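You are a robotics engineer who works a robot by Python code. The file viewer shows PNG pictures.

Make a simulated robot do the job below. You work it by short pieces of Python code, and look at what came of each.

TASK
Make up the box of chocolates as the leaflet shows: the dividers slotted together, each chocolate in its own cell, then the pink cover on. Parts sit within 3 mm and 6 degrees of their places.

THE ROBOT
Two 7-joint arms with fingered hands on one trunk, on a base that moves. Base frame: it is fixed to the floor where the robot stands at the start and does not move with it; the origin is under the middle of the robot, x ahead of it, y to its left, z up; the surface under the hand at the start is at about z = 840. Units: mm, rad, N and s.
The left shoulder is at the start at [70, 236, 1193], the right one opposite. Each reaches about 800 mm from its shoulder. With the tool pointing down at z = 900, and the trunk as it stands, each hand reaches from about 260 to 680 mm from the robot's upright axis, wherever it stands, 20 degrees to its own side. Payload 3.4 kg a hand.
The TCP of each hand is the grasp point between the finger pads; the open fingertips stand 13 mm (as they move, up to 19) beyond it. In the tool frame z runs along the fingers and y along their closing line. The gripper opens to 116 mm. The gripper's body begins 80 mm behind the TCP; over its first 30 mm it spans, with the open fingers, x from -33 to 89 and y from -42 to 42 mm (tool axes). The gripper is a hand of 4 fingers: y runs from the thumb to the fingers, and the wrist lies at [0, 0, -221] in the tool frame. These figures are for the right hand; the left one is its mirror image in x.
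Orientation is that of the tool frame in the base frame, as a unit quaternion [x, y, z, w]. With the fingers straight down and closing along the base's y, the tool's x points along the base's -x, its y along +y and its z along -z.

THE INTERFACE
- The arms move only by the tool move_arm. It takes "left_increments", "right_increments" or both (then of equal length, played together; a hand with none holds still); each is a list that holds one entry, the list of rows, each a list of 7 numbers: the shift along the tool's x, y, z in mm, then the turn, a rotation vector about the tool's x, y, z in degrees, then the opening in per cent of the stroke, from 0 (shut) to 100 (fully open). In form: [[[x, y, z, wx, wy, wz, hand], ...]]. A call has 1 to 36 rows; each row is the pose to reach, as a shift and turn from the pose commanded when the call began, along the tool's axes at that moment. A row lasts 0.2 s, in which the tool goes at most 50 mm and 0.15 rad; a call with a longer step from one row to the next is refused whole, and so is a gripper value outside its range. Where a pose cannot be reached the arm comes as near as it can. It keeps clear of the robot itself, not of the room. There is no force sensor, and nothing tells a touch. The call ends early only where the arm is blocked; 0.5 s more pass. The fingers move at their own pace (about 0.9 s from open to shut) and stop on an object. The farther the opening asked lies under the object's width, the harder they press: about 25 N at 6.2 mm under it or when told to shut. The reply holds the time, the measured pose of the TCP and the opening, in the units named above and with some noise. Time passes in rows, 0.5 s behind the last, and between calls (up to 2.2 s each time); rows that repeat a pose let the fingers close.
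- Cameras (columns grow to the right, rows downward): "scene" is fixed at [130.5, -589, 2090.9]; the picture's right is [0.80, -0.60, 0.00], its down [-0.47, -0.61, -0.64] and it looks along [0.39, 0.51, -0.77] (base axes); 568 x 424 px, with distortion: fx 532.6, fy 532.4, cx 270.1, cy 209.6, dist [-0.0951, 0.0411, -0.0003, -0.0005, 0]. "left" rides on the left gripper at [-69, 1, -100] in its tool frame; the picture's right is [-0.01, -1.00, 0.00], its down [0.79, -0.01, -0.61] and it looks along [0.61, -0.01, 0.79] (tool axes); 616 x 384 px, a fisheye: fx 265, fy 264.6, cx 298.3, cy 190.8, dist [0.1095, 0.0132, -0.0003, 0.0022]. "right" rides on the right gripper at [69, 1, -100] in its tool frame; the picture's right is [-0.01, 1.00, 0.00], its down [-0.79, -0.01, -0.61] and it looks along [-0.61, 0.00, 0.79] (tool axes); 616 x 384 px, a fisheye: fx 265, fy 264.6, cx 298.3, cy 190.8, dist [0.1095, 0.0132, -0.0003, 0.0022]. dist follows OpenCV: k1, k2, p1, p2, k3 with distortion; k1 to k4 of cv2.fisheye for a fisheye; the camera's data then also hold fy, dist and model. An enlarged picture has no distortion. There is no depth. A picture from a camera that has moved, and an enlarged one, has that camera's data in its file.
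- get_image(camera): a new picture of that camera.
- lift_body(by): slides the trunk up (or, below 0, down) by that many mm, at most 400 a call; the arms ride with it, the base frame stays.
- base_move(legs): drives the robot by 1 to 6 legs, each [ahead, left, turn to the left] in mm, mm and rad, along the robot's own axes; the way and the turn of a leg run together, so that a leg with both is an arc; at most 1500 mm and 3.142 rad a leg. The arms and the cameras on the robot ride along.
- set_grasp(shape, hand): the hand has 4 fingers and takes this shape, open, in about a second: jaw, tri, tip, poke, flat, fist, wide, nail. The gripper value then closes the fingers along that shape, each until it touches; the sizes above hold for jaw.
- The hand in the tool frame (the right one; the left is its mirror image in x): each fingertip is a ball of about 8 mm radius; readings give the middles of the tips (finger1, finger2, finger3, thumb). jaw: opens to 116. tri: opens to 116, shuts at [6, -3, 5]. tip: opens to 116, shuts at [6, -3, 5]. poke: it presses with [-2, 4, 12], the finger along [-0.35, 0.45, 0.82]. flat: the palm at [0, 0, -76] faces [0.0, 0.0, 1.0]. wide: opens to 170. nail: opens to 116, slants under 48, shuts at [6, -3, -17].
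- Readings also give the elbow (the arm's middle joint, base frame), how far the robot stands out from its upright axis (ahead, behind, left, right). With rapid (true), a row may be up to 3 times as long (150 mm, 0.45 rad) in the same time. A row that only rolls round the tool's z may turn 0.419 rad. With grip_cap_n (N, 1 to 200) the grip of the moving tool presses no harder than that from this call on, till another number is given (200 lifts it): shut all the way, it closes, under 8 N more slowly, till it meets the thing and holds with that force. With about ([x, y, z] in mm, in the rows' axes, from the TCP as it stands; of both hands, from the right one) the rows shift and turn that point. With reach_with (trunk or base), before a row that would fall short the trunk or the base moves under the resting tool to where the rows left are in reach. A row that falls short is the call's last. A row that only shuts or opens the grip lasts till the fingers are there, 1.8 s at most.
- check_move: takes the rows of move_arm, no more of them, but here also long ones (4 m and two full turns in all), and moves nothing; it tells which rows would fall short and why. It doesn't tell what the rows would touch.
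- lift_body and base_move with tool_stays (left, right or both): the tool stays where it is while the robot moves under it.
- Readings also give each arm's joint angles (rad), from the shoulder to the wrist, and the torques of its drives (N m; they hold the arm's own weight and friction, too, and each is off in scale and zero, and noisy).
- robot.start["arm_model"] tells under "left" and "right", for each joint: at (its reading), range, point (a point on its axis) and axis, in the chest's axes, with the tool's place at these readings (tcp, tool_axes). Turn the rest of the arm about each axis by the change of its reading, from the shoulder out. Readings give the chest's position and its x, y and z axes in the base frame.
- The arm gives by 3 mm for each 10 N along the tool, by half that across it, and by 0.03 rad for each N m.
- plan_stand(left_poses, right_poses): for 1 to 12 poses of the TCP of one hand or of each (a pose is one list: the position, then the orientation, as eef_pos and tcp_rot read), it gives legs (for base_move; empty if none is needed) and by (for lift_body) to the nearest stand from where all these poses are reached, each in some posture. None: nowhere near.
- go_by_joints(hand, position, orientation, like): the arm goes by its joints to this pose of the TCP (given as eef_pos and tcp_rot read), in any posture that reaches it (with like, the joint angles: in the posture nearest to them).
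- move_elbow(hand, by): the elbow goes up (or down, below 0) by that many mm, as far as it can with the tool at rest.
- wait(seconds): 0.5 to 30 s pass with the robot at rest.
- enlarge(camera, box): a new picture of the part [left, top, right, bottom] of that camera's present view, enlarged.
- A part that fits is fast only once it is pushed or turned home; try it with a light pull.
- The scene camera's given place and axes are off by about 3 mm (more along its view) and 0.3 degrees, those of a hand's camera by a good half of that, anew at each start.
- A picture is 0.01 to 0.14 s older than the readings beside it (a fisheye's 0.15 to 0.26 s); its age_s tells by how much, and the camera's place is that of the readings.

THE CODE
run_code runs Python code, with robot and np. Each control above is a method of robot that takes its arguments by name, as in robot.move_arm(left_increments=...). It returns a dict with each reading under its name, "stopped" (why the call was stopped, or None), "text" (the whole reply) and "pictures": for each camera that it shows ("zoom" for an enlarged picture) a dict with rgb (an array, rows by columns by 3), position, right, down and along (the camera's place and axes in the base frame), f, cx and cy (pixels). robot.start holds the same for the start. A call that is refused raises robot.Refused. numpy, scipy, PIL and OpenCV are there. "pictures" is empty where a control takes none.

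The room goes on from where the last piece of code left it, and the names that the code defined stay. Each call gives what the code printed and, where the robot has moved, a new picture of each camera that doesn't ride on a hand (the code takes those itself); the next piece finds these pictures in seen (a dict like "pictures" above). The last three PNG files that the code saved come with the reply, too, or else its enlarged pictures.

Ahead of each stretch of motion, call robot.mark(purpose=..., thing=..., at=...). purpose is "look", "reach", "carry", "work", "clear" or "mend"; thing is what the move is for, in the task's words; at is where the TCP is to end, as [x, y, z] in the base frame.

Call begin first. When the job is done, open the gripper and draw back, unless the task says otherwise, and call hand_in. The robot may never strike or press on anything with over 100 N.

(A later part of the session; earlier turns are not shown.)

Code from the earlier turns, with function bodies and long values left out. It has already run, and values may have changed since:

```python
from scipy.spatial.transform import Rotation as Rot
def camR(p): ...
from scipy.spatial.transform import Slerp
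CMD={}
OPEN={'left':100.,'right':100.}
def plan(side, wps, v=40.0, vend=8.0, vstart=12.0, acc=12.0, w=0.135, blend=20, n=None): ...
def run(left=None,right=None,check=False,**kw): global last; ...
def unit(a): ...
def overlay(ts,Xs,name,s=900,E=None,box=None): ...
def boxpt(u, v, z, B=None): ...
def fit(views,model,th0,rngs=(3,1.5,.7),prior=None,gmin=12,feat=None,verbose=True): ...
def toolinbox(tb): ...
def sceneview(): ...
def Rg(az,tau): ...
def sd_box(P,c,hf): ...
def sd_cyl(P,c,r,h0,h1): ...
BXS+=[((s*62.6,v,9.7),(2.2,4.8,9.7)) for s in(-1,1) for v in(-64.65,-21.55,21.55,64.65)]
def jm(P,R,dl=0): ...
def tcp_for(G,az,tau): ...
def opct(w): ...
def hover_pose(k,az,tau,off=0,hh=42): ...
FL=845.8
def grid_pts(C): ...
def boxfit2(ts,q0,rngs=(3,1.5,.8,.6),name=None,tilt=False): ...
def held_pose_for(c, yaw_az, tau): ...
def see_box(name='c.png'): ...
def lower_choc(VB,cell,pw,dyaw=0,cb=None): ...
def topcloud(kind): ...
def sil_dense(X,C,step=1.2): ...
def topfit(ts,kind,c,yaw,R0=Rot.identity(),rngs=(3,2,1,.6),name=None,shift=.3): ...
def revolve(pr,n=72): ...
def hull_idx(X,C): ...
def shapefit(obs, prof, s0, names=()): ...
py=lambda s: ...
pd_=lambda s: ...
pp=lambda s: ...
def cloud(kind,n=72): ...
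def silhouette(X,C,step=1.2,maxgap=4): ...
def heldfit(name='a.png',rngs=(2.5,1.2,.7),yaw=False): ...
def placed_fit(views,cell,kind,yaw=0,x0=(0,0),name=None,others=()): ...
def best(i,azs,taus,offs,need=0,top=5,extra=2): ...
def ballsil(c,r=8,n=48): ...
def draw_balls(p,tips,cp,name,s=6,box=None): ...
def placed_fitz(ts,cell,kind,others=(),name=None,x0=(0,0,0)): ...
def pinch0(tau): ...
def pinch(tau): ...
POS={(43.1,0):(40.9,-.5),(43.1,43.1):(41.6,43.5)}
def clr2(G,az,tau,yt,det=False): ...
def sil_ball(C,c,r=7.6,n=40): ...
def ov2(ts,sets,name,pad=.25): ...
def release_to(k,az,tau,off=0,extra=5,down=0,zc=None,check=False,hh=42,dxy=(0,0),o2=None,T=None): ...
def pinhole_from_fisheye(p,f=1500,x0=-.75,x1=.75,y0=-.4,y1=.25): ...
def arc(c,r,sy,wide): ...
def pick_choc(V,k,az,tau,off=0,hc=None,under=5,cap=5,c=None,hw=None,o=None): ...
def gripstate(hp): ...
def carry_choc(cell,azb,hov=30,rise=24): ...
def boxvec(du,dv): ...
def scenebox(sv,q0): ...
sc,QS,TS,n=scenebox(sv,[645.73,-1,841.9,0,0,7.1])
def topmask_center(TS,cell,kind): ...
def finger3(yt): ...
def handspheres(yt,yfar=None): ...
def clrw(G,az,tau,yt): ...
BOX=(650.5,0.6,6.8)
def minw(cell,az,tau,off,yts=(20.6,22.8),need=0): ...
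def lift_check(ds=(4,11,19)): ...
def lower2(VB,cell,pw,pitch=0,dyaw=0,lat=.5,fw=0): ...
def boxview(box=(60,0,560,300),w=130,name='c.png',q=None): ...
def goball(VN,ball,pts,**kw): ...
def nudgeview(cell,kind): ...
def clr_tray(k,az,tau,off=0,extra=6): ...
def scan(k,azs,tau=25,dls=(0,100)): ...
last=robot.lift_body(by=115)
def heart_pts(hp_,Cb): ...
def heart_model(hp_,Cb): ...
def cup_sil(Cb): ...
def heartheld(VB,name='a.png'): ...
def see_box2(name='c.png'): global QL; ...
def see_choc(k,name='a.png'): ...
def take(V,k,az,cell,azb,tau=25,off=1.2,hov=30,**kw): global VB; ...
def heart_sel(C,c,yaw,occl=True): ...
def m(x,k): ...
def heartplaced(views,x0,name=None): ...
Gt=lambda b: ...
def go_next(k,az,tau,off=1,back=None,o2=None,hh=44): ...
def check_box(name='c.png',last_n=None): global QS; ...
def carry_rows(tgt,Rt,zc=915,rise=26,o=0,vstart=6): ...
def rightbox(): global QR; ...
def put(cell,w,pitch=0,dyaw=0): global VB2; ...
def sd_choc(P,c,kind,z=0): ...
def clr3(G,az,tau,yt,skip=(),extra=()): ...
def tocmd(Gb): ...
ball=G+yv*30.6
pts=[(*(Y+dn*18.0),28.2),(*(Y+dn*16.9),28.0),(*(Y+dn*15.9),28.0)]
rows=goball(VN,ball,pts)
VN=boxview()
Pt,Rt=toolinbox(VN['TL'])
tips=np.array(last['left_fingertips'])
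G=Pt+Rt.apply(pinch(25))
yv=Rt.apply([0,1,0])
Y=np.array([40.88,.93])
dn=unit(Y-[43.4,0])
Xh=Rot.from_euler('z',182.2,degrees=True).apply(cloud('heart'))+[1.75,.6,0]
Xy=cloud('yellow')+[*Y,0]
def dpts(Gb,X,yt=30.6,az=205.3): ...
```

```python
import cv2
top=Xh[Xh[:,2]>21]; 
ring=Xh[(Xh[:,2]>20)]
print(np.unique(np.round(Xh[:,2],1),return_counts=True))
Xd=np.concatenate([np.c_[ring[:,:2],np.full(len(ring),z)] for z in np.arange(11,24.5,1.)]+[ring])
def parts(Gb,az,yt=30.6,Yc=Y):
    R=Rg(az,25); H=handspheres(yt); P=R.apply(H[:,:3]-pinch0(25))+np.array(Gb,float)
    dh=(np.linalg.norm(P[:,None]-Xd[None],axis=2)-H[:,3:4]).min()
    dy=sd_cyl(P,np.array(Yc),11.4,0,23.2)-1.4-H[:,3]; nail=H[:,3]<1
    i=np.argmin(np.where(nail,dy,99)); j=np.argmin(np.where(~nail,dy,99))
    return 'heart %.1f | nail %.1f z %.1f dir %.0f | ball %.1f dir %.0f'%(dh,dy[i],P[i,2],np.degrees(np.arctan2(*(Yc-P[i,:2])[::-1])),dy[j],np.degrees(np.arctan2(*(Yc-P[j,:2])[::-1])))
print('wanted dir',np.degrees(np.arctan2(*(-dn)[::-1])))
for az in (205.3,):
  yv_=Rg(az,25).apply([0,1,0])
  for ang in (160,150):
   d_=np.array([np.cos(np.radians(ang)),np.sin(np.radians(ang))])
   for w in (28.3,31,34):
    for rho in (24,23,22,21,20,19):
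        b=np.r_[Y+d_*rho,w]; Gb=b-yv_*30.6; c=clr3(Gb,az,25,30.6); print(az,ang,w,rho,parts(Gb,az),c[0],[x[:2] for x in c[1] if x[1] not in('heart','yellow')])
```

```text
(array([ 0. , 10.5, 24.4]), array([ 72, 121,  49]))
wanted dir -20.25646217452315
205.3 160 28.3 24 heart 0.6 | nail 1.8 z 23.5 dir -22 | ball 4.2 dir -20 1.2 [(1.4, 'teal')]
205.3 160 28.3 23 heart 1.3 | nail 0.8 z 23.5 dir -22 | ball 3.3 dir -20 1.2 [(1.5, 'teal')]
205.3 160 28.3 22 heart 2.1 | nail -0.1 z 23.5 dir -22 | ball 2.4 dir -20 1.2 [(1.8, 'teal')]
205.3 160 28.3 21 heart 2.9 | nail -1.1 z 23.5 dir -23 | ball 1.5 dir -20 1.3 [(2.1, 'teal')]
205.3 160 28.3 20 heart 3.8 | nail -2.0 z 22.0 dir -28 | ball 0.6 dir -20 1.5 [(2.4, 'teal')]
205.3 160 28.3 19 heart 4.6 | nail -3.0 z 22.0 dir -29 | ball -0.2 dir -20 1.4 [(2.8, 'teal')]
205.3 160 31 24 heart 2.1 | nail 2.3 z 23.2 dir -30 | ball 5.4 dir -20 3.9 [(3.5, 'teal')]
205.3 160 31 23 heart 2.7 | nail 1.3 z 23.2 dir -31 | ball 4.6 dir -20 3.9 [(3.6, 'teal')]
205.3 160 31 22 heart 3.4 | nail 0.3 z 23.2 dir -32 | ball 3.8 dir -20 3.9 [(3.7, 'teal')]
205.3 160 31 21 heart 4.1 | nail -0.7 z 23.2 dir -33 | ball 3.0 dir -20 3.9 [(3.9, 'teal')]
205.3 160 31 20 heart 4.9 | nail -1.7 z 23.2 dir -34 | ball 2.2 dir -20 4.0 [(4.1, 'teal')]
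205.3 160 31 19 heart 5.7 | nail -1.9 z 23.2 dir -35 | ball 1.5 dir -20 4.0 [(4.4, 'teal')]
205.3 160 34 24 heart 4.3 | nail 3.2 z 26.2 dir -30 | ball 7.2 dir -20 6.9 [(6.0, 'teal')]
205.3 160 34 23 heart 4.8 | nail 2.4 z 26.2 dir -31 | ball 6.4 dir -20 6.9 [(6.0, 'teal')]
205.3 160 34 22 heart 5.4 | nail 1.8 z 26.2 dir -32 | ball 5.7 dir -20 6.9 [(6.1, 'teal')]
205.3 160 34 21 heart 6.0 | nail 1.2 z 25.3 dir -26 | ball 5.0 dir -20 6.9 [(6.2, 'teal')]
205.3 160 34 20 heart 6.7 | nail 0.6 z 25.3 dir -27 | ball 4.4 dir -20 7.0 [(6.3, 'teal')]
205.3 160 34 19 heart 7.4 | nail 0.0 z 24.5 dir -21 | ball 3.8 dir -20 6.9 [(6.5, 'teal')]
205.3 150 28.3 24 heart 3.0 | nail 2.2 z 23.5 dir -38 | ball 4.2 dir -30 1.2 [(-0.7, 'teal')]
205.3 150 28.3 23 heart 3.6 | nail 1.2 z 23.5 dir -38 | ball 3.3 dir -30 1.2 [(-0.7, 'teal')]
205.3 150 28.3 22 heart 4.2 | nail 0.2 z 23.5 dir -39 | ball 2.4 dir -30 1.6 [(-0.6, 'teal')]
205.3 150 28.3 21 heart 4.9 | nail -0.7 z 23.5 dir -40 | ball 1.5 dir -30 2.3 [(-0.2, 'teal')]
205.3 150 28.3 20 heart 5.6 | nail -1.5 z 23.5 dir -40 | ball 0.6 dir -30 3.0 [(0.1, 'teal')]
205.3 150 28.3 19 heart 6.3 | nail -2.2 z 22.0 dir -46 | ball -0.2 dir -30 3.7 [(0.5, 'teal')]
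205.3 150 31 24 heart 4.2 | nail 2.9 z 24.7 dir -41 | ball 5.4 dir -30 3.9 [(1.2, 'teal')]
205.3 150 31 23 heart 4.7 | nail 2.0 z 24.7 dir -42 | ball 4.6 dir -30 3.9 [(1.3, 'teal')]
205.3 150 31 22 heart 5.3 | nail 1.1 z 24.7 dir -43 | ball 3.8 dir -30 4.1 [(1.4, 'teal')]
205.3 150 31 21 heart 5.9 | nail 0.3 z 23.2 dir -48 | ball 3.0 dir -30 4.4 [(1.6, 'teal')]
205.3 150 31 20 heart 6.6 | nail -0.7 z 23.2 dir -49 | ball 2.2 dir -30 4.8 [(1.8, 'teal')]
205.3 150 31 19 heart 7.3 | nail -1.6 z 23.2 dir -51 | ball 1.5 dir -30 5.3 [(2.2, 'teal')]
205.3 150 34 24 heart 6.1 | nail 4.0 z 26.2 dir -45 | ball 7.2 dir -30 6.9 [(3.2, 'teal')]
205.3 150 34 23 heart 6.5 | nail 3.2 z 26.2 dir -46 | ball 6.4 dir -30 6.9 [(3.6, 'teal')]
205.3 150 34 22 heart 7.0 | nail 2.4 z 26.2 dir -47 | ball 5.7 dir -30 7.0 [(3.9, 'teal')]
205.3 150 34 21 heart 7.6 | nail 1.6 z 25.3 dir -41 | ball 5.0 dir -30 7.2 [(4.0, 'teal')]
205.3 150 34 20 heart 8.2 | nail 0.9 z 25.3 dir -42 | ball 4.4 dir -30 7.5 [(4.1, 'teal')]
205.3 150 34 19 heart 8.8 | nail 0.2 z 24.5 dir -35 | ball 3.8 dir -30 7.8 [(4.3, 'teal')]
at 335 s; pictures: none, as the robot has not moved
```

```python
dn=np.array([np.cos(np.radians(160.5)),np.sin(np.radians(160.5))])
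ball=G+yv*30.6
P,R=VN['cmd']; o=OPEN['left']
pts=[ball+[1.5,.5,3],ball+[5,.6,12],np.r_[Y+dn*23.6,39.5]-[5,0,0],np.r_[Y+dn*23.6,36]]
wp=goball(VN,ball,pts); rows=plan('left',wp,v=16,vstart=4,vend=3,acc=6,blend=5)
robot.mark(purpose='reach',thing='yellow chocolate',at=rows[-1][0].tolist()); run(rows)
VN=boxview(); VN['cmd']=CMD['left']; Pt,Rt=toolinbox(VN['TL']); tips=np.array(last['left_fingertips']); print(tips)
G=Pt+Rt.apply(pinch(25)); yv=Rt.apply([0,1,0]); print('G',G,'ball',G+yv*30.6,Y+dn*23.6)
for cell,kind in [((-43.1,0),'yellow'),((0,43.1),'dome'),((43.1,0),'yellow'),((43.1,43.1),'cube')]:
    print(kind,topmask_center(VN['TL'],cell,kind)[:3])
```

```text
left t 337.1 P [665.8  47.2 892.5] dP [0.75 1.19 0.54] az 212.0 dR [0.03, 0.03, 0.18] open 46.2 q [0.11, -0.12, 0.11, 1.48, -0.56, -1.48, -0.2] elb [373.0, 217.0, 1122.0] chz 1389.3
box [648.78   0.52 846.34   0.     0.     6.59] n 298 inl 270
[[-19.5  31.1   3.3]
 [ 18.7  31.2   4.3]
 [ 19.1 -30.5   3.9]
 [-20.  -31.2   4.9]]
G [ 5.81 36.63 36.29] ball [18.93  8.99 36.27] [18.63  8.81]
yellow (array([ 0.17, -0.44,  0.  ]), 26, 74)
dome (array([-1.  , -1.11,  0.  ]), 64, 65)
yellow (array([-2.08,  1.  ,  0.  ]), 20, 44)
cube (array([-2.69,  0.16,  1.15]), 63, 80)
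at 338 s; pictures: scene, c.png
```

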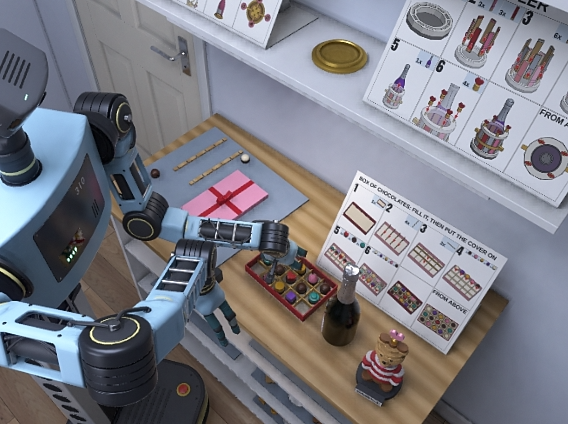

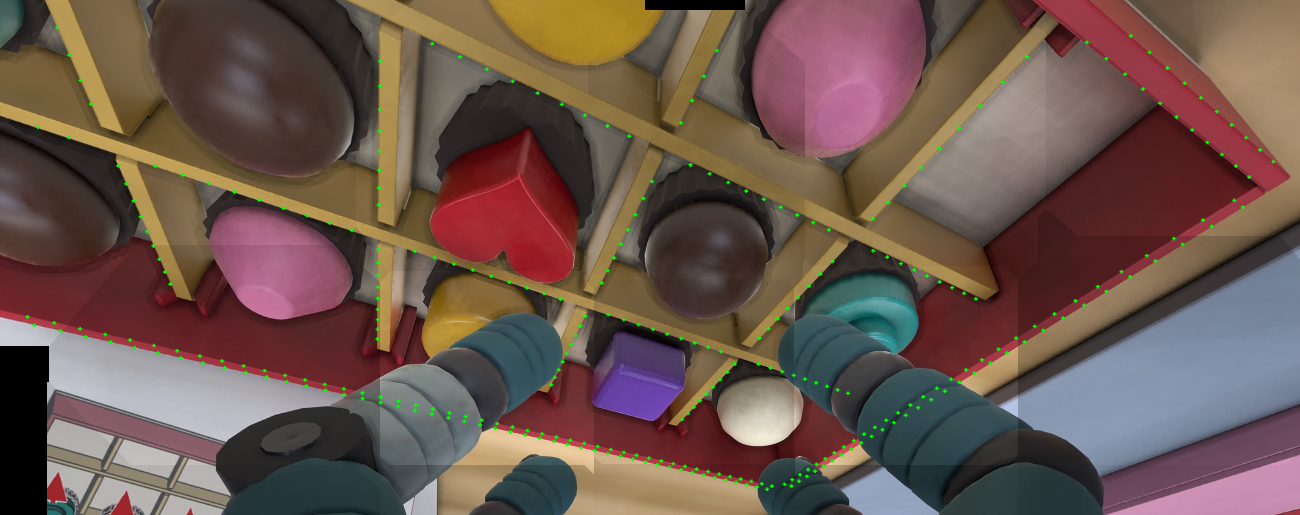

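```python
VNb=VN
ball=G+yv*30.6
pts=[(*(Y+dn*23.6),32.5),(*(Y+dn*23.5),30.0),(*(Y+dn*22.4),29.3),(*(Y+dn*21),29.2),(*(Y+dn*19.7),29.2)]
rows=goball(VN,ball,pts); robot.mark(purpose='work',thing='yellow chocolate',at=rows[-1][0].tolist()); run(rows)
VN=boxview(); VN['cmd']=CMD['left']; Pt,Rt=toolinbox(VN['TL']); tips=np.array(last['left_fingertips']); print(tips)
G=Pt+Rt.apply(pinch(25)); yv=Rt.apply([0,1,0]); print('G',G,'ball',G+yv*30.6,Y+dn*19.7)
for cell,kind in [((0,43.1),'dome'),((43.1,0),'yellow'),((43.1,43.1),'cube'),((0,0),'heart')]:
    print(kind,topmask_center(VN['TL'],cell,kind)[:3])
TR=rightbox()
for cell,kind in [((43.1,0),'yellow'),((43.1,43.1),'cube'),((0,0),'heart')]:
    print('right',kind,topmask_center(TR,cell,kind)[:3])
```

```text
left t 339.0 P [668.6  45.4 883.8] dP [ 0.02  0.49 -1.1 ] az 212.0 dR [0.03, 0.03, 0.18] open 46.2 q [0.12, -0.12, 0.11, 1.44, -0.56, -1.46, -0.19] elb [376.0, 216.0, 1122.0] chz 1389.3
box [648.66   0.54 844.7    0.     0.     6.58] n 298 inl 270
[[-18.3  31.    4.9]
 [ 18.7  31.2   4.3]
 [ 19.1 -30.5   3.9]
 [-20.  -31.2   4.9]]
G [ 8.57 34.18 29.34] ball [21.69  6.54 29.31] [22.31  7.51]
dome (array([-1.  , -1.07,  0.  ]), 57, 64)
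yellow (array([-3.95,  2.45,  0.  ]), 26, 44)
cube (array([-2.82,  0.08,  1.18]), 67, 79)
heart (array([  1.81,   0.62, 181.97]), 66, 85)
n 326 inl 312 med 0.038
right box [652.3    2.61 842.74  -0.1    0.04   6.82] 309 430
right yellow (array([-4.54, -0.69,  0.  ]), 28, 41)
right cube (array([-2.55,  0.27, -0.68]), 64, 79)
right heart (array([  2.65,   0.74, 181.48]), 47, 70)
at 339 s; pictures: scene, c.png
```

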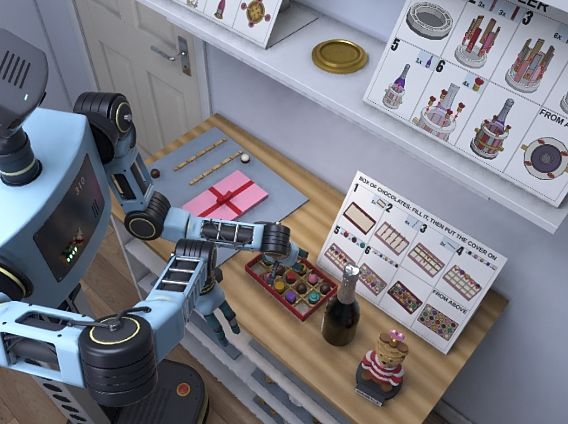

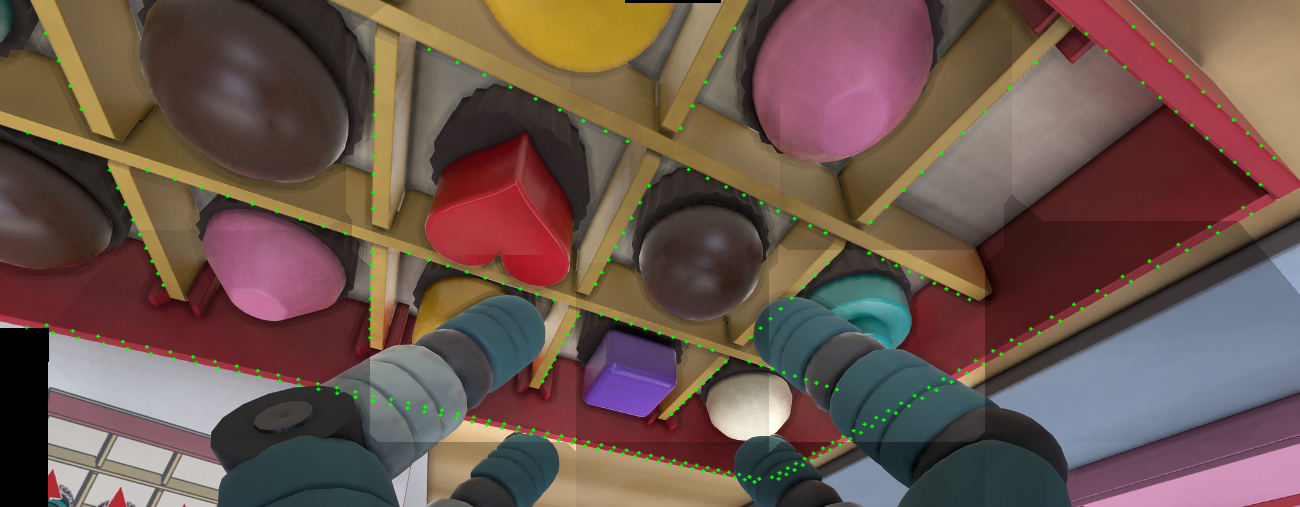

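```python
sc,QS,TS,n=scenebox(sceneview(),QS); print(QS,sc,n)
def viewcell(T,cell,name,r=30):
    C=T[0]['position']; M=camR(T[0]); X=(np.array([[cell[0]+u,cell[1]+v,w] for u in(-r,r) for v in(-r,r) for w in(0,26)])-C)@M.T; a=X[:,0]/X[:,2]; b=X[:,1]/X[:,2]; return (a.min(),a.max(),b.min(),b.max())
Xs=[]
for cell,kind in [((43.1,0),'yellow'),((43.1,43.1),'cube')]:
    x,ni,n,X=topmask_center(TS,cell,kind); print(kind,x,ni,n); Xs.append(X)
overlay(TS,Xs,'a.png',box=viewcell(TS,(43,20),'',45))
Xs=[]
for cell,kind in [((43.1,0),'yellow'),((43.1,43.1),'cube')]:
    x,ni,n,X=topmask_center(TR,cell,kind); print(kind,x,ni,n); Xs.append(X)
overlay(TR,Xs,'b.png',box=viewcell(TR,(43,20),'',45))
x,ni,n,X=topmask_center(VN['TL'],(43.1,43.1),'cube'); overlay(VN['TL'],[X],'c.png',box=viewcell(VN['TL'],(43,43),'',22))
```

```text
[647.73   0.17 841.18  -0.     0.02   6.79] 260 400
yellow [-1.02  0.15  0.  ] 43 58
cube [1.23 1.33 8.12] 31 109
yellow [-4.54 -0.69  0.  ] 28 41
cube [-2.55  0.27 -0.68] 64 79
at 339 s; pictures: a.png, b.png, c.png
```

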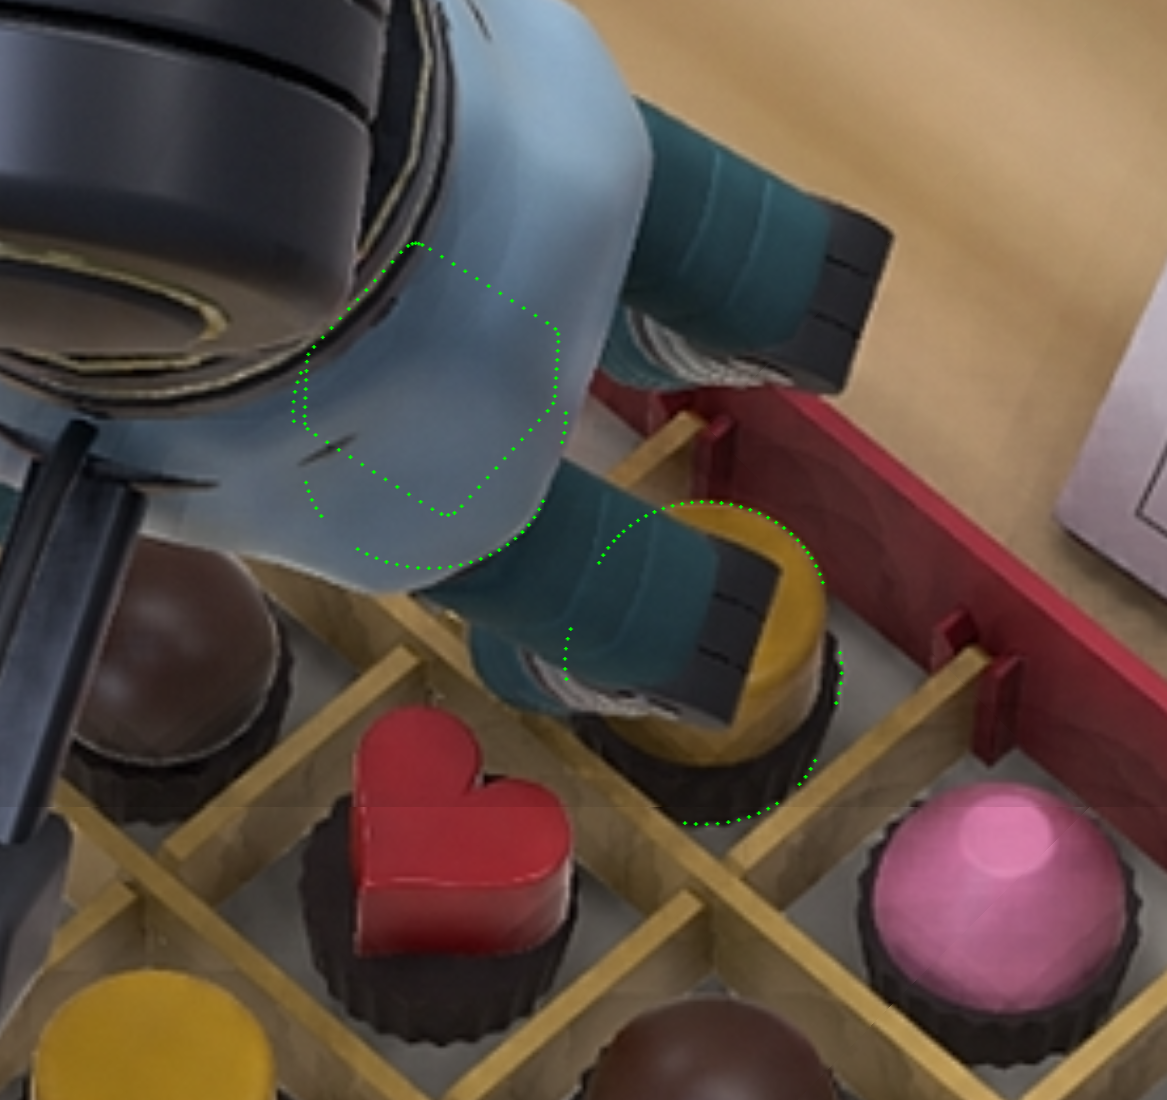

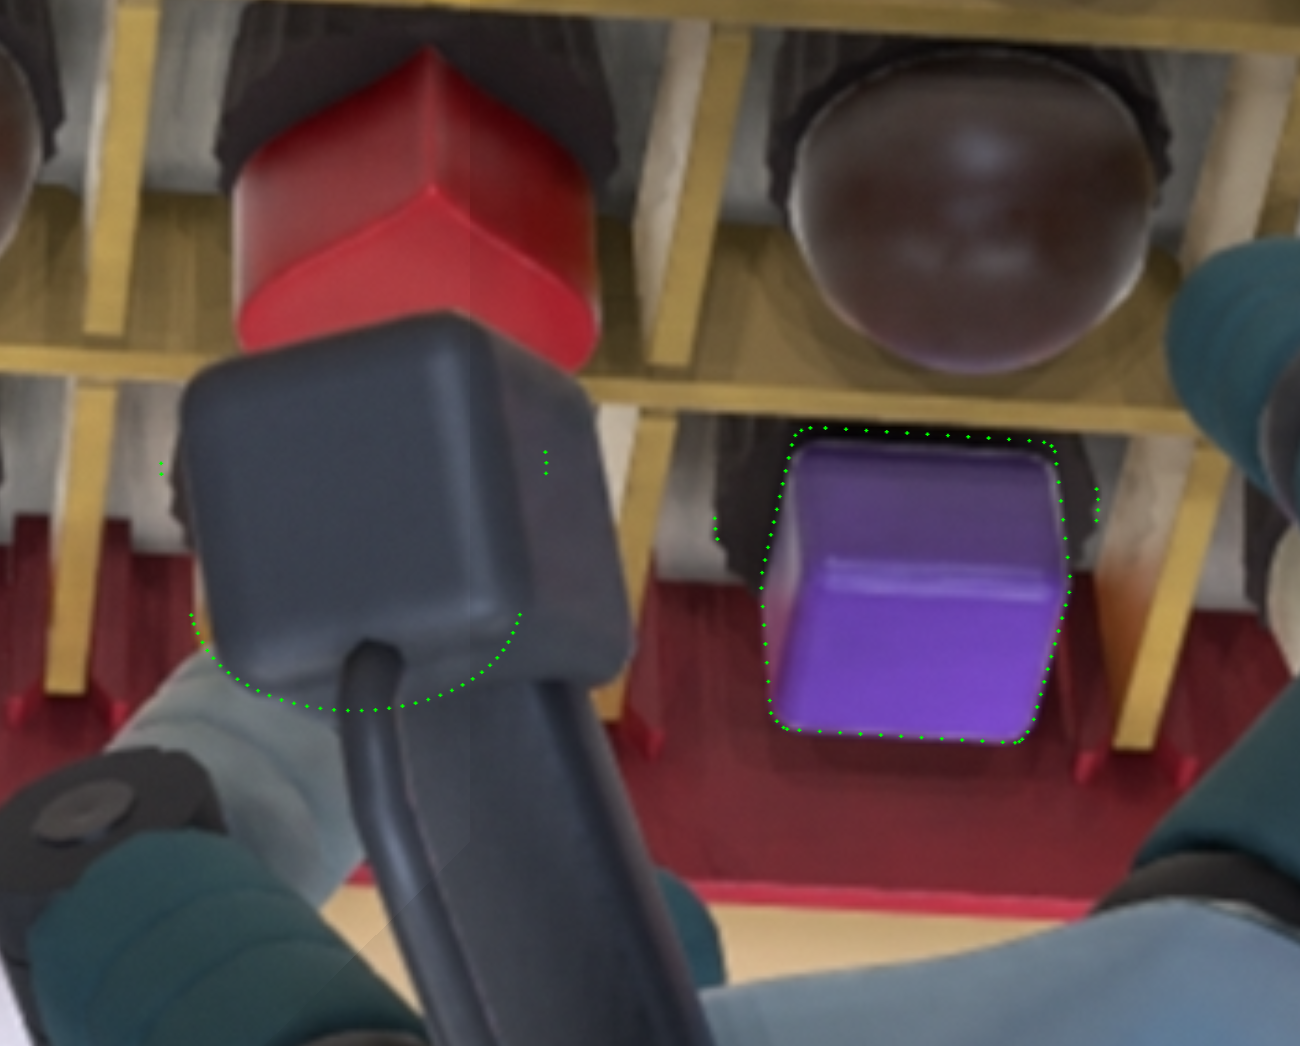

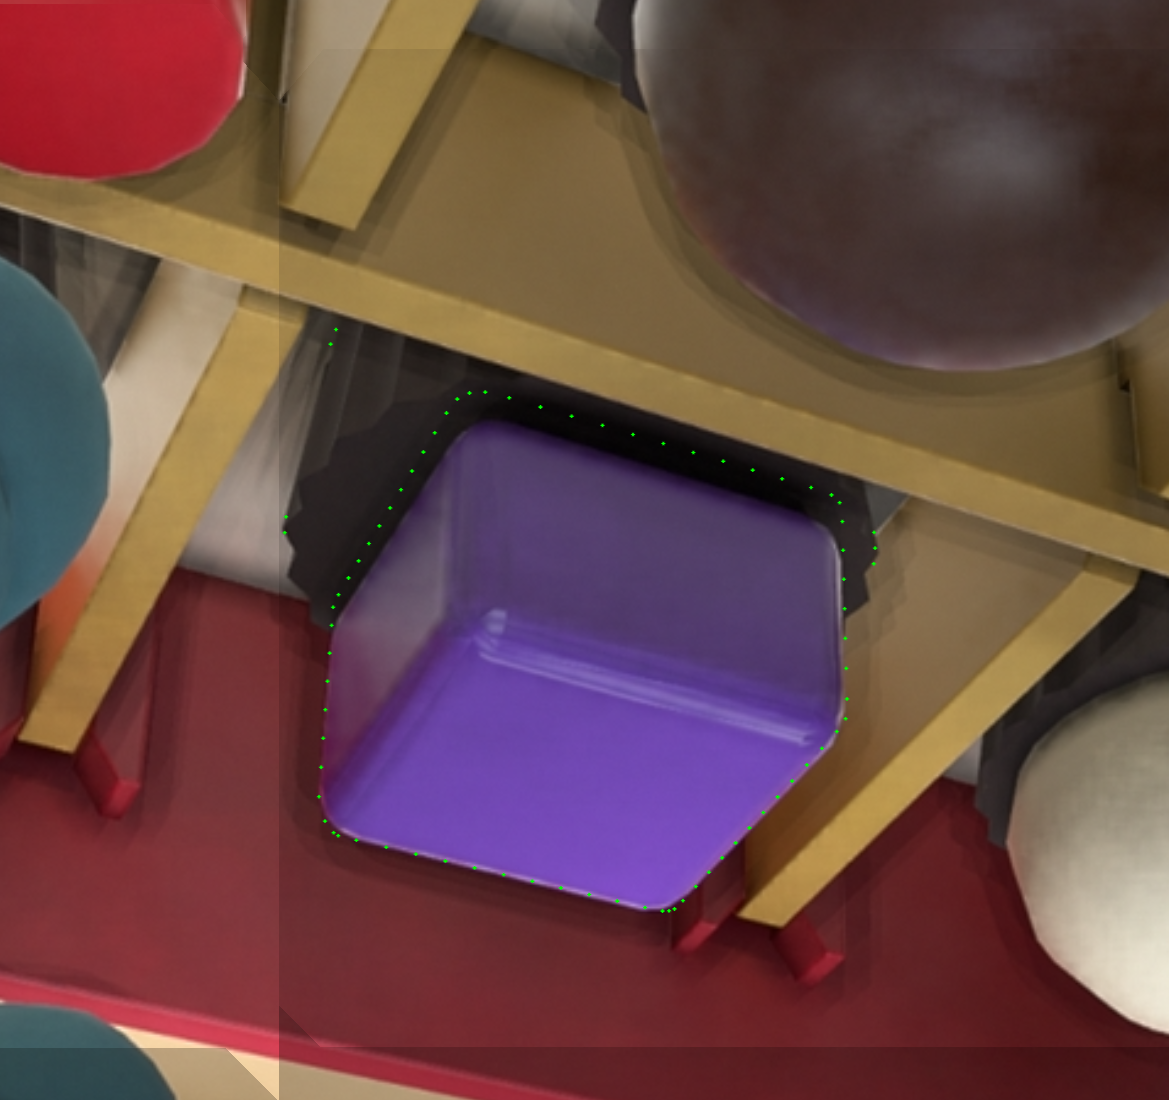

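```python
POS[(43.1,0)]=(42.1,.15)
def cubefit(views,cell,x0,name=None):
    c=np.array([*cell,0.]); X0=cloud('cube'); x=np.array([*x0,0,0,0,0.])
    for rng in (2,1.5,1,.6):
        S=[]
        for ts in views:
            C=ts[0]['position']; Rz=Rot.from_euler('z',x[2],degrees=True); P,T=silhouette(X0,Rz.inv().apply(C-c-[x[0],x[1],0]))
            Pw=Rz.apply(P)+c+[x[0],x[1],0]; dd=unit(C-Pw); Q=(Pw[:,None]+dd[:,None]*np.arange(1,70,1.)[None,:,None]).reshape(-1,3); vis=np.ones(len(Q),bool)
            for cc,hf in BXS: vis&=sd_box(Q,np.array(cc),np.array(hf))>.4
            vis=vis.reshape(len(P),-1).all(1); S.append((P[vis],T[vis]))
        def m(x,k):
            P=S[k][0].copy(); cube=(np.abs(P[:,:2]).max(1)<11)&(P[:,2]>10.5); f=(P[:,2]-10.8)/13
            P[cube,2]+=x[3]*f[cube]+x[4]*(1-f[cube]); P[cube,:2]*=1+x[5]/10.4
            R=Rot.from_euler('z',x[2],degrees=True); M=camR(views[k][0]); return (R.apply(P)+c+[x[0],x[1],0]-views[k][0]['position'])@M.T,R.apply(S[k][1])@M.T
        x,E=fit(views,m,x,(rng,),prior=lambda t:t*np.array([0,0,.02,.05,.05,.1]),gmin=12,verbose=rng<.7)
    if name: overlay(views[0],[m(x,0)[0]],name)
    return x
print(cubefit([VN['TL'],VNb['TL'],TR],(43.1,43.1),(-1.5,.5),'c.png'))
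```

```text
n 245 inl 215 med 0.060
[-2.45  0.29 -0.4  -0.01  1.36 -0.09]
at 339 s; pictures: c.png
```

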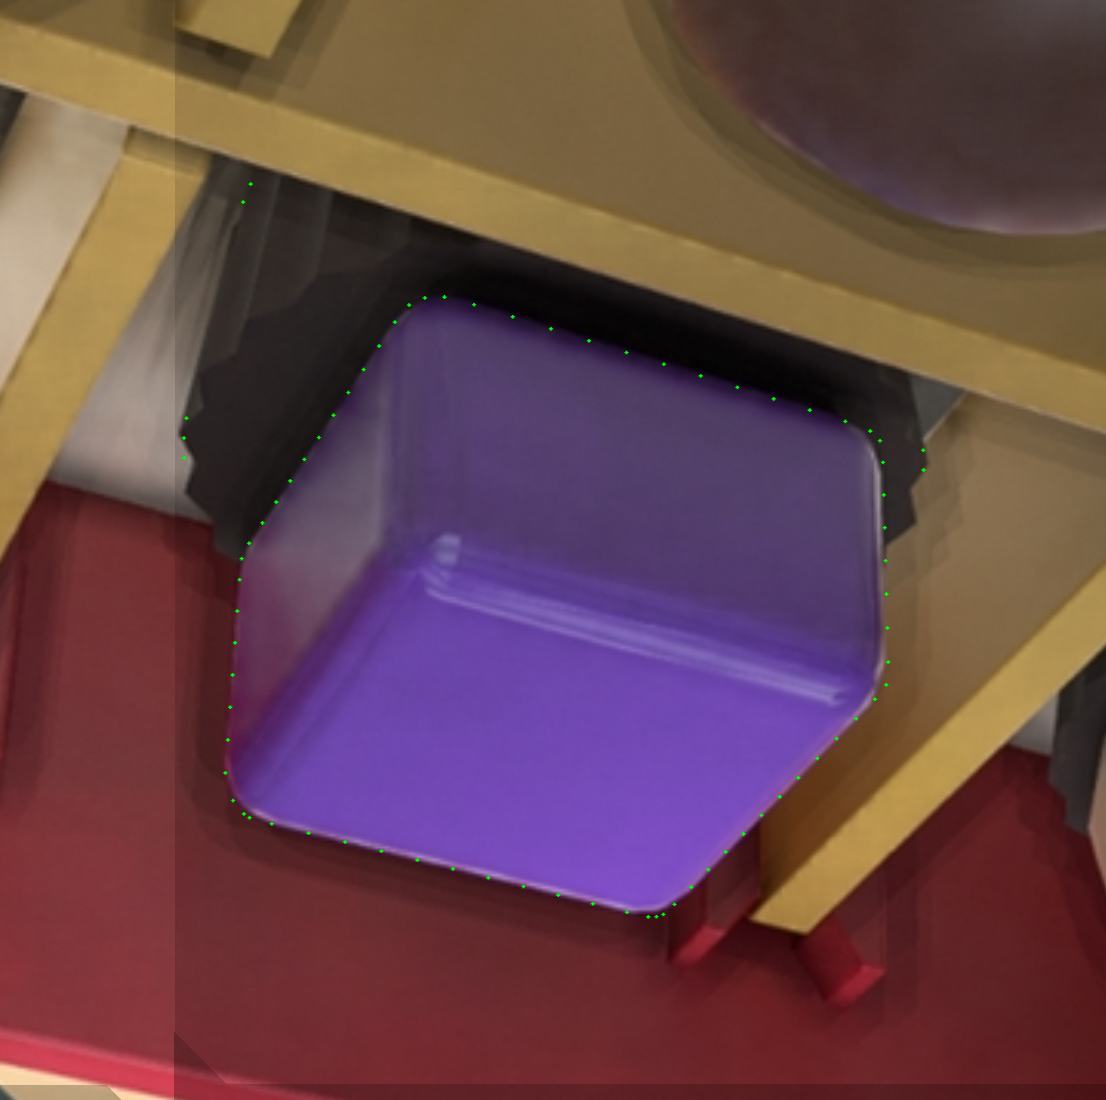

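```python
scan('b_left',[150,170,190,210],dls=(0,))
scan('w2',[230,240,250,260,270],dls=(0,))
for cell,azs in [((-43.1,86.2),(125,135,145,225)),((-43.1,-86.2),(135,215,225,235))]:
    for az in azs:
        w=minw(cell,az,25,1.2,yts=(20.6,24.2)); print(cell,az,w,[jm(*tcp_for(boxpt(*cell,FL+ww),az+BOX[2],25),dl) for ww in (38,60) for dl in (0,)])
```

```text
b_left 150 25 clr 23.4 (0, (0.43, 3.02, 473), (0.37, -3.1, 444))
b_left 170 25 clr 20.8 (0, (0.41, -3.04, 454), (0.4, -2.99, 423))
b_left 190 25 clr 11.7 (0, (0.37, -2.75, 437), (0.36, -2.7, 405))
b_left 210 25 clr 10.7 (0, (0.34, -2.41, 424), (0.34, -2.45, 392))
w2 230 25 clr -0.0 (0, (0.77, -0.82, 531), (0.79, -0.42, 505))
w2 240 25 clr 3.6 (0, (0.71, -0.87, 538), (0.74, -0.71, 512))
w2 250 25 clr 7.7 (0, (0.63, -0.64, 546), (0.73, -0.59, 521))
w2 260 25 clr 9.3 (0, (0.52, -0.41, 556), (0.75, -0.5, 531))
w2 270 25 clr 9.2 (0, (0.38, -0.18, 566), (0.67, -0.32, 542))
(-43.1, 86.2) 125 40.5 [(0.59, -1.48, 377), (0.51, -1.55, 360)]
(-43.1, 86.2) 135 37.5 [(0.59, -1.22, 377), (0.51, -1.3, 360)]
(-43.1, 86.2) 145 40.5 [(0.59, -0.98, 378), (0.52, -1.06, 361)]
(-43.1, 86.2) 225 39.0 [(0.63, 1.31, 436), (0.59, 1.32, 421)]
(-43.1, -86.2) 135 39.0 [(0.91, -0.56, 481), (0.87, -0.5, 468)]
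(-43.1, -86.2) 215 40.5 [(0.57, 0.81, 551), (0.65, 0.92, 540)]
(-43.1, -86.2) 225 37.5 [(0.44, 0.69, 562), (0.58, 0.99, 551)]
(-43.1, -86.2) 235 40.5 [(0.28, 0.69, 572), (0.46, 1.01, 561)]
at 339 s; pictures: none, as the robot has not moved
```

```python
def rows_next(k,az,tau,off=1,back=None,o2=None,hh=44):
    P,R=CMD['left']; o=OPEN['left']; T,Rt=hover_pose(k,az,tau,off,hh); o2=o2 or opct(38); d=unit((T-P)*[1,1,0]); sl=Slerp([0,1],Rot.concatenate([R,Rt]))
    b=np.r_[boxvec(*back),0] if back is not None else np.zeros(3); zc=max(P[2]+36,T[2]+12); A=P+d*25; A[2]=zc; B=T-d*30; B[2]=zc
    return plan('left',[(P+b+[0,0,3],R,o),(P+b+[0,0,22],R,o),(A,sl(.04),o),(B,sl(.96),o2),(T,Rt,o2)],vstart=4,vend=5,blend=6)
for az in (190,205):
    rows=rows_next('b_left',az,25,back=(-1,.3)); Pg,Rg_=hover_pose('b_left',az,25,1.2,10); print(az,len(rows)); run(rows+[(Pg,Rg_,30)],check=True)
print([j['range'] for j in robot.start['arm_model']['left']['joints']] if 'joints' in robot.start['arm_model']['left'] else robot.start['arm_model']['left'].keys())
```

```text
190 18
every row is in reach
left fingertips at the last pose, as now bent (base frame): [[556.0, 539.0, 856.0], [590.0, 545.0, 872.0], [579.0, 606.0, 872.0], [546.0, 600.0, 855.0]]
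205 18
every row is in reach
left fingertips at the last pose, as now bent (base frame): [[564.0, 542.0, 856.0], [595.0, 557.0, 872.0], [569.0, 613.0, 872.0], [538.0, 599.0, 855.0]]
dict_keys(['at', 'range', 'point', 'axis', 'slides', 'tcp', 'tool_axes'])
at 339 s; pictures: scene
```

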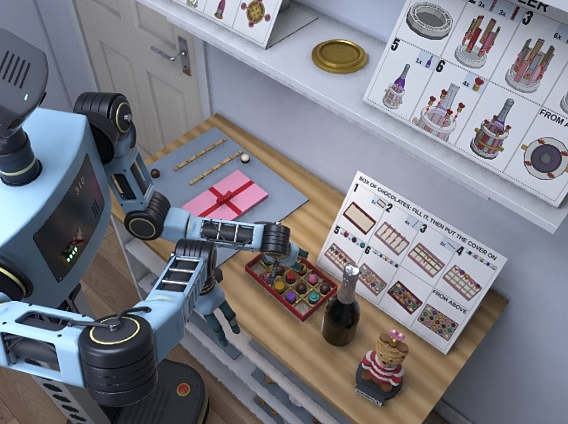

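```python
go_next('b_left',190,25,off=1.2,back=(-1,.3)); V=see_choc('b_left'); print(V['ok'])
TS=check_box()
print(cubefit([TS,VN['TL'],VNb['TL'],TR],(43.1,43.1),(-1.5,.5)))
```

```text
left t 343.6 P [566.2 573.8 902.4] dP [-0.5   1.6  -0.57] az 190.1 dR [-0.14, 0.18, 0.08] open 38.0 q [-0.96, -0.13, 1.1, 1.76, 0.92, -0.81, -1.79] elb [216.0, 445.0, 1220.0] chz 1388.2
b_left fit [548.45 569.96 849.8    0.23] free z [548.45 569.96 849.8    0.23] 82 82 expected [549.83 569.2    0.23]
True
scene box [647.43  -0.11 841.68  -0.09   0.16   6.8 ] 370 400
yellow [43.  0.] off [-1.01  0.34] |1.1|  55 60
cube [43. 43.] off [-1.85  0.54] |1.9| yaw 2.1 66 91
pink [ 43. -43.] off [-0.1  -0.23] |0.2|  57 60
dome [43. 86.] off [0.28 0.21] |0.3|  58 58
dome [ 43. -86.] off [ 1.55 -0.76] |1.7|  61 62
n 112 inl 106 med 0.070
heart [0 0] off [1.65 0.63] |1.8| yaw 182.4 87 102
dome [ 0. 43.] off [-1.02 -1.16] |1.5|  54 54
dome [  0. -43.] off [-0.14  1.64] |1.6|  66 66
teal [ 0. 86.] off [-0.47  0.12] |0.5|  51 51
teal [  0. -86.] off [0.3  0.05] |0.3|  54 54
cube [-43. -43.] off [ 0.13 -0.01] |0.1| yaw -0.3 83 93
yellow [-43.   0.] off [ 0.16 -0.39] |0.4|  50 50
pink [-43.  43.] off [ 0.52 -0.35] |0.6|  44 46
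n 333 inl 298 med 0.075
[-2.14  0.39 -0.42 -0.21  1.09 -0.08]
at 344 s; pictures: scene, a.png, c.png
```

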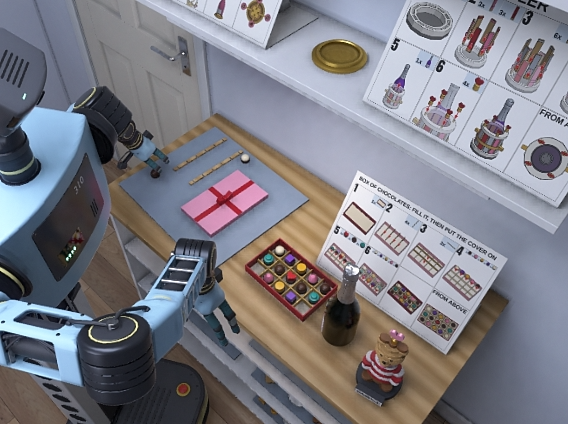

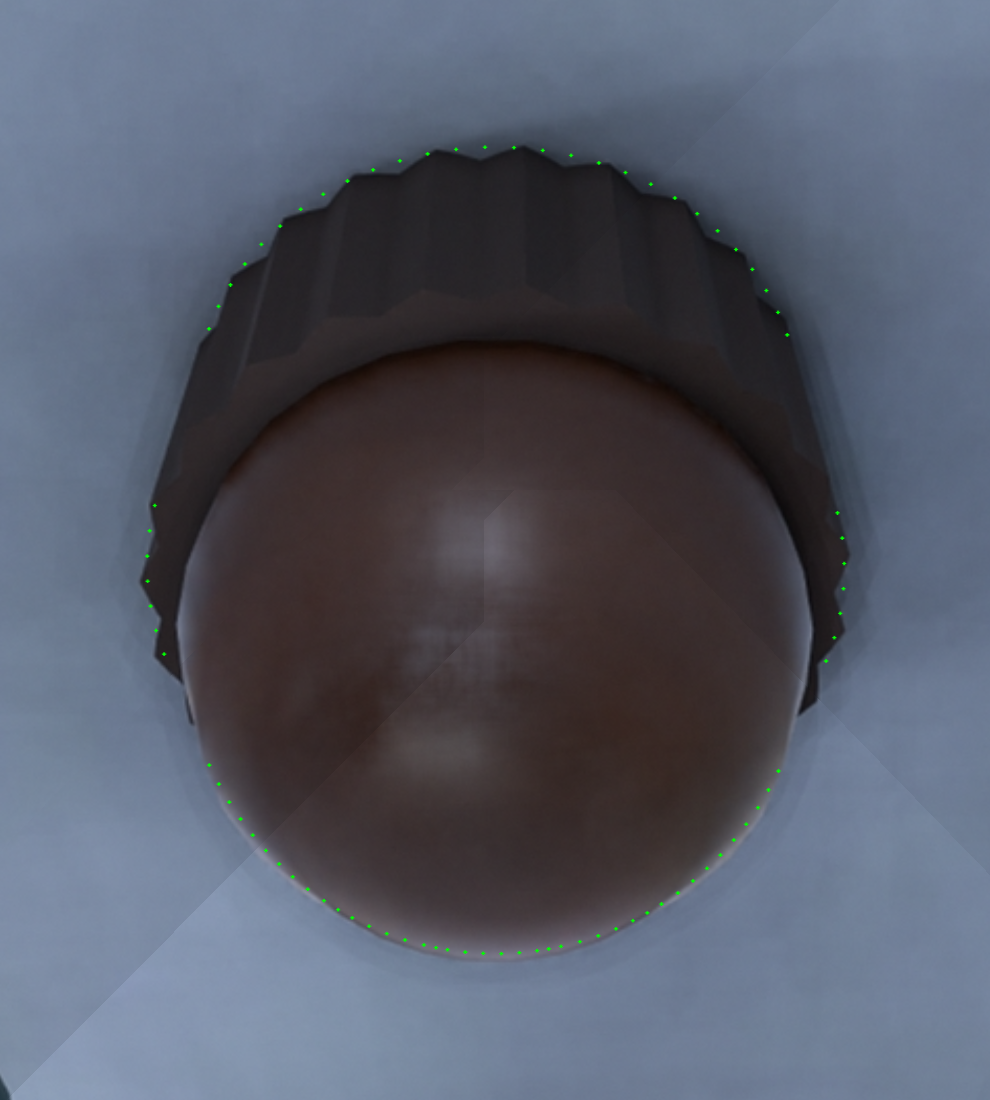

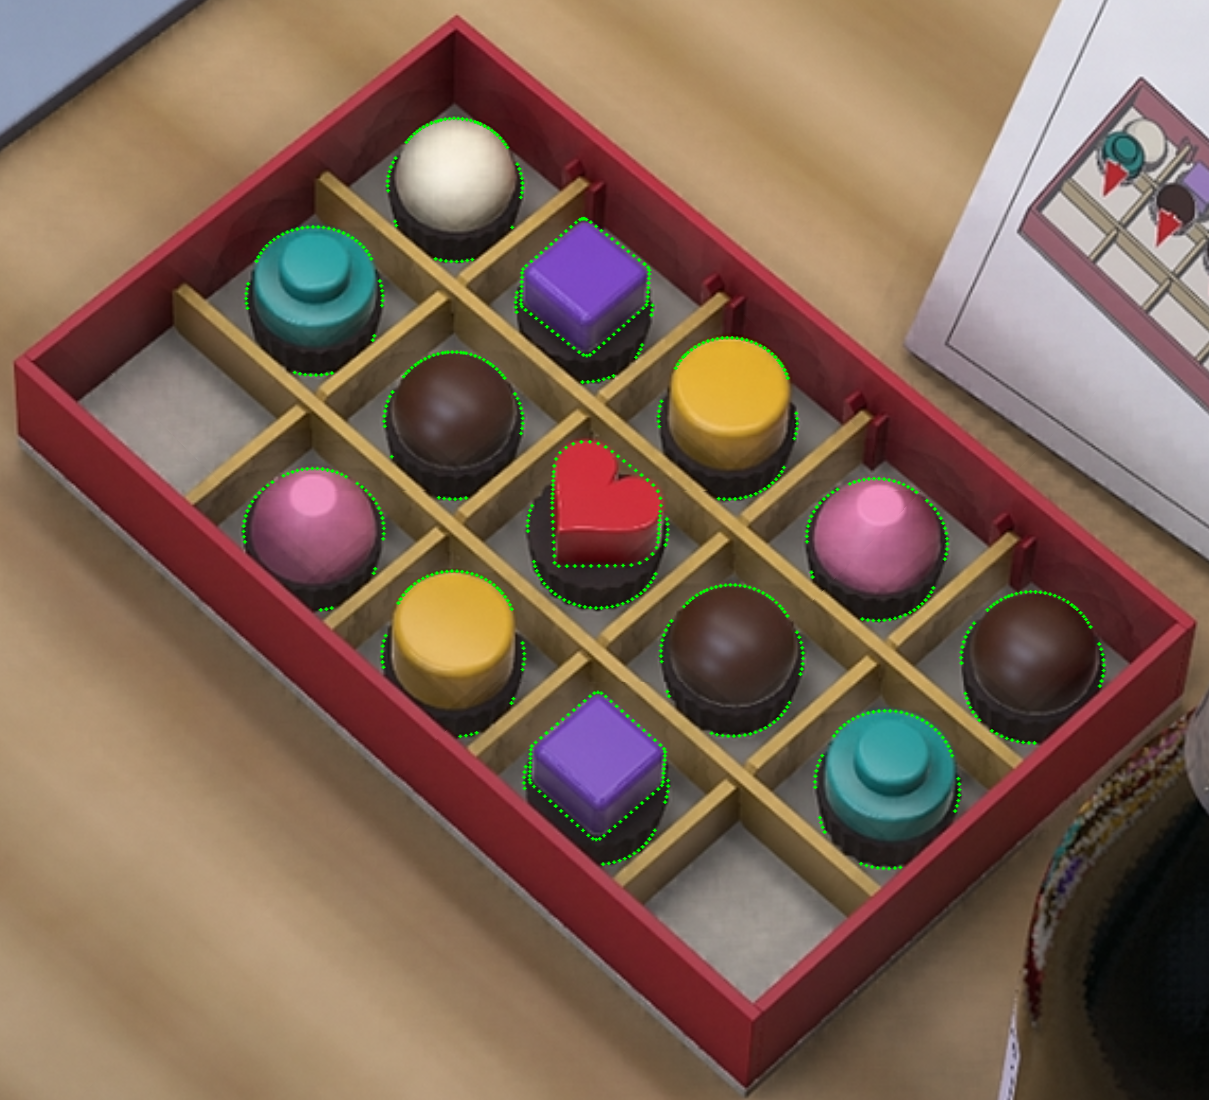

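```python
for cell in [(-43.1,86.2),(-43.1,-86.2)]:
    print(cell,[(az,minw(cell,az,25,1.2,yts=(20.6,24.2))) for az in range(130,275,5)])
```

```text
(-43.1, 86.2) [(130, 40.5), (135, 37.5), (140, 40.5), (145, 40.5), (150, 40.5), (155, 40.5), (160, 40.5), (165, 40.5), (170, 40.5), (175, 40.5), (180, 40.5), (185, 40.5), (190, 40.5), (195, 40.5), (200, 40.5), (205, 40.5), (210, 40.5), (215, 40.5), (220, 39.5), (225, 39.0), (230, 40.5), (235, 40.5), (240, 40.5), (245, 40.5), (250, 40.5), (255, 40.5), (260, 40.5), (265, 40.5), (270, 40.5)]
(-43.1, -86.2) [(130, 40.5), (135, 39.0), (140, 39.5), (145, 40.5), (150, 40.5), (155, 40.5), (160, 40.5), (165, 40.5), (170, 40.5), (175, 40.5), (180, 40.5), (185, 40.5), (190, 40.5), (195, 40.5), (200, 40.5), (205, 40.5), (210, 40.5), (215, 40.5), (220, 40.5), (225, 37.5), (230, 40.5), (235, 40.5), (240, 40.5), (245, 40.5), (250, 40.5), (255, 40.5), (260, 40.5), (265, 40.5), (270, 40.5)]
at 344 s; pictures: none, as the robot has not moved
```

```python
robot.mark(purpose='reach',thing='brown chocolate',at=[564.,572.,870.])
print(take(V,'b_left',190,(-43.1,86.2),135,tau=25,off=1.3,hov=38))
```

```text
left t 346.3 P [565.4 571.5 870.4] dP [-0.53  0.22  0.67] az 190.1 dR [-0.15, 0.01, 0.3] open 27.5 q [-0.89, -0.12, 1.08, 1.65, 0.9, -0.75, -1.84] elb [225.0, 434.0, 1207.0] chz 1388.4
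[[-18.1, 22.0, 3.8], [18.8, 17.7, 3.1], [19.1, -18.2, 3.2], [-18.7, -20.3, 4.4]]
n 91 inl 75 med 0.065
in-hand shift [-0.45  0.58  2.44  0.    0.  ] with pitch free [-0.45  0.58  2.48 -1.06  0.  ]
chord 1.9 side -0.6 hc 11.8 near 21.15 far 17.95
left t 347.4 P [565.4 572.3 887.7] dP [-0.53  1.02 -1.03] az 190.1 dR [-0.04, 0.02, 0.32] open 24.7 q [-0.93, -0.13, 1.09, 1.72, 0.9, -0.78, -1.81] elb [218.0, 438.0, 1213.0] chz 1388.2
n 90 inl 60 med 0.155
in-hand shift [ 0.03 -0.04 -0.45  0.    0.  ] with pitch free [ 0.03 -0.04 -0.43 -0.63  0.  ]
chord 1.8 side -0.5 hc 11.4 near 20.950000000000003 far 17.25
left t 351.3 P [612.4  72.1 904.3] dP [ 1.53  0.83 -0.64] az 141.9 dR [0.1, 0.04, 0.08] open 26.3 q [-0.36, -0.12, 0.2, 1.98, -0.04, -1.17, -1.58] elb [298.0, 318.0, 1122.0] chz 1387.7
box [649.27   3.24 844.98   0.     0.     6.55] n 242 inl 230
n 91 inl 70 med 0.133
in-hand shift [ 0.09  0.07 -0.91  0.    0.  ] with pitch free [ 0.09  0.1  -0.8  -2.16  0.  ]
chocolate base in box [-41.12  84.17  39.17] axis [ 0.03 -0.1  57.3 ] pinch [-41.73  85.6   49.68] [[-19.6, 21.1, 5.0], [19.4, 17.3, 3.2], [19.2, -17.2, 3.4], [-18.8, -21.9, 3.5]]
True
at 352 s; pictures: scene, b.png, c.png, a.png
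```

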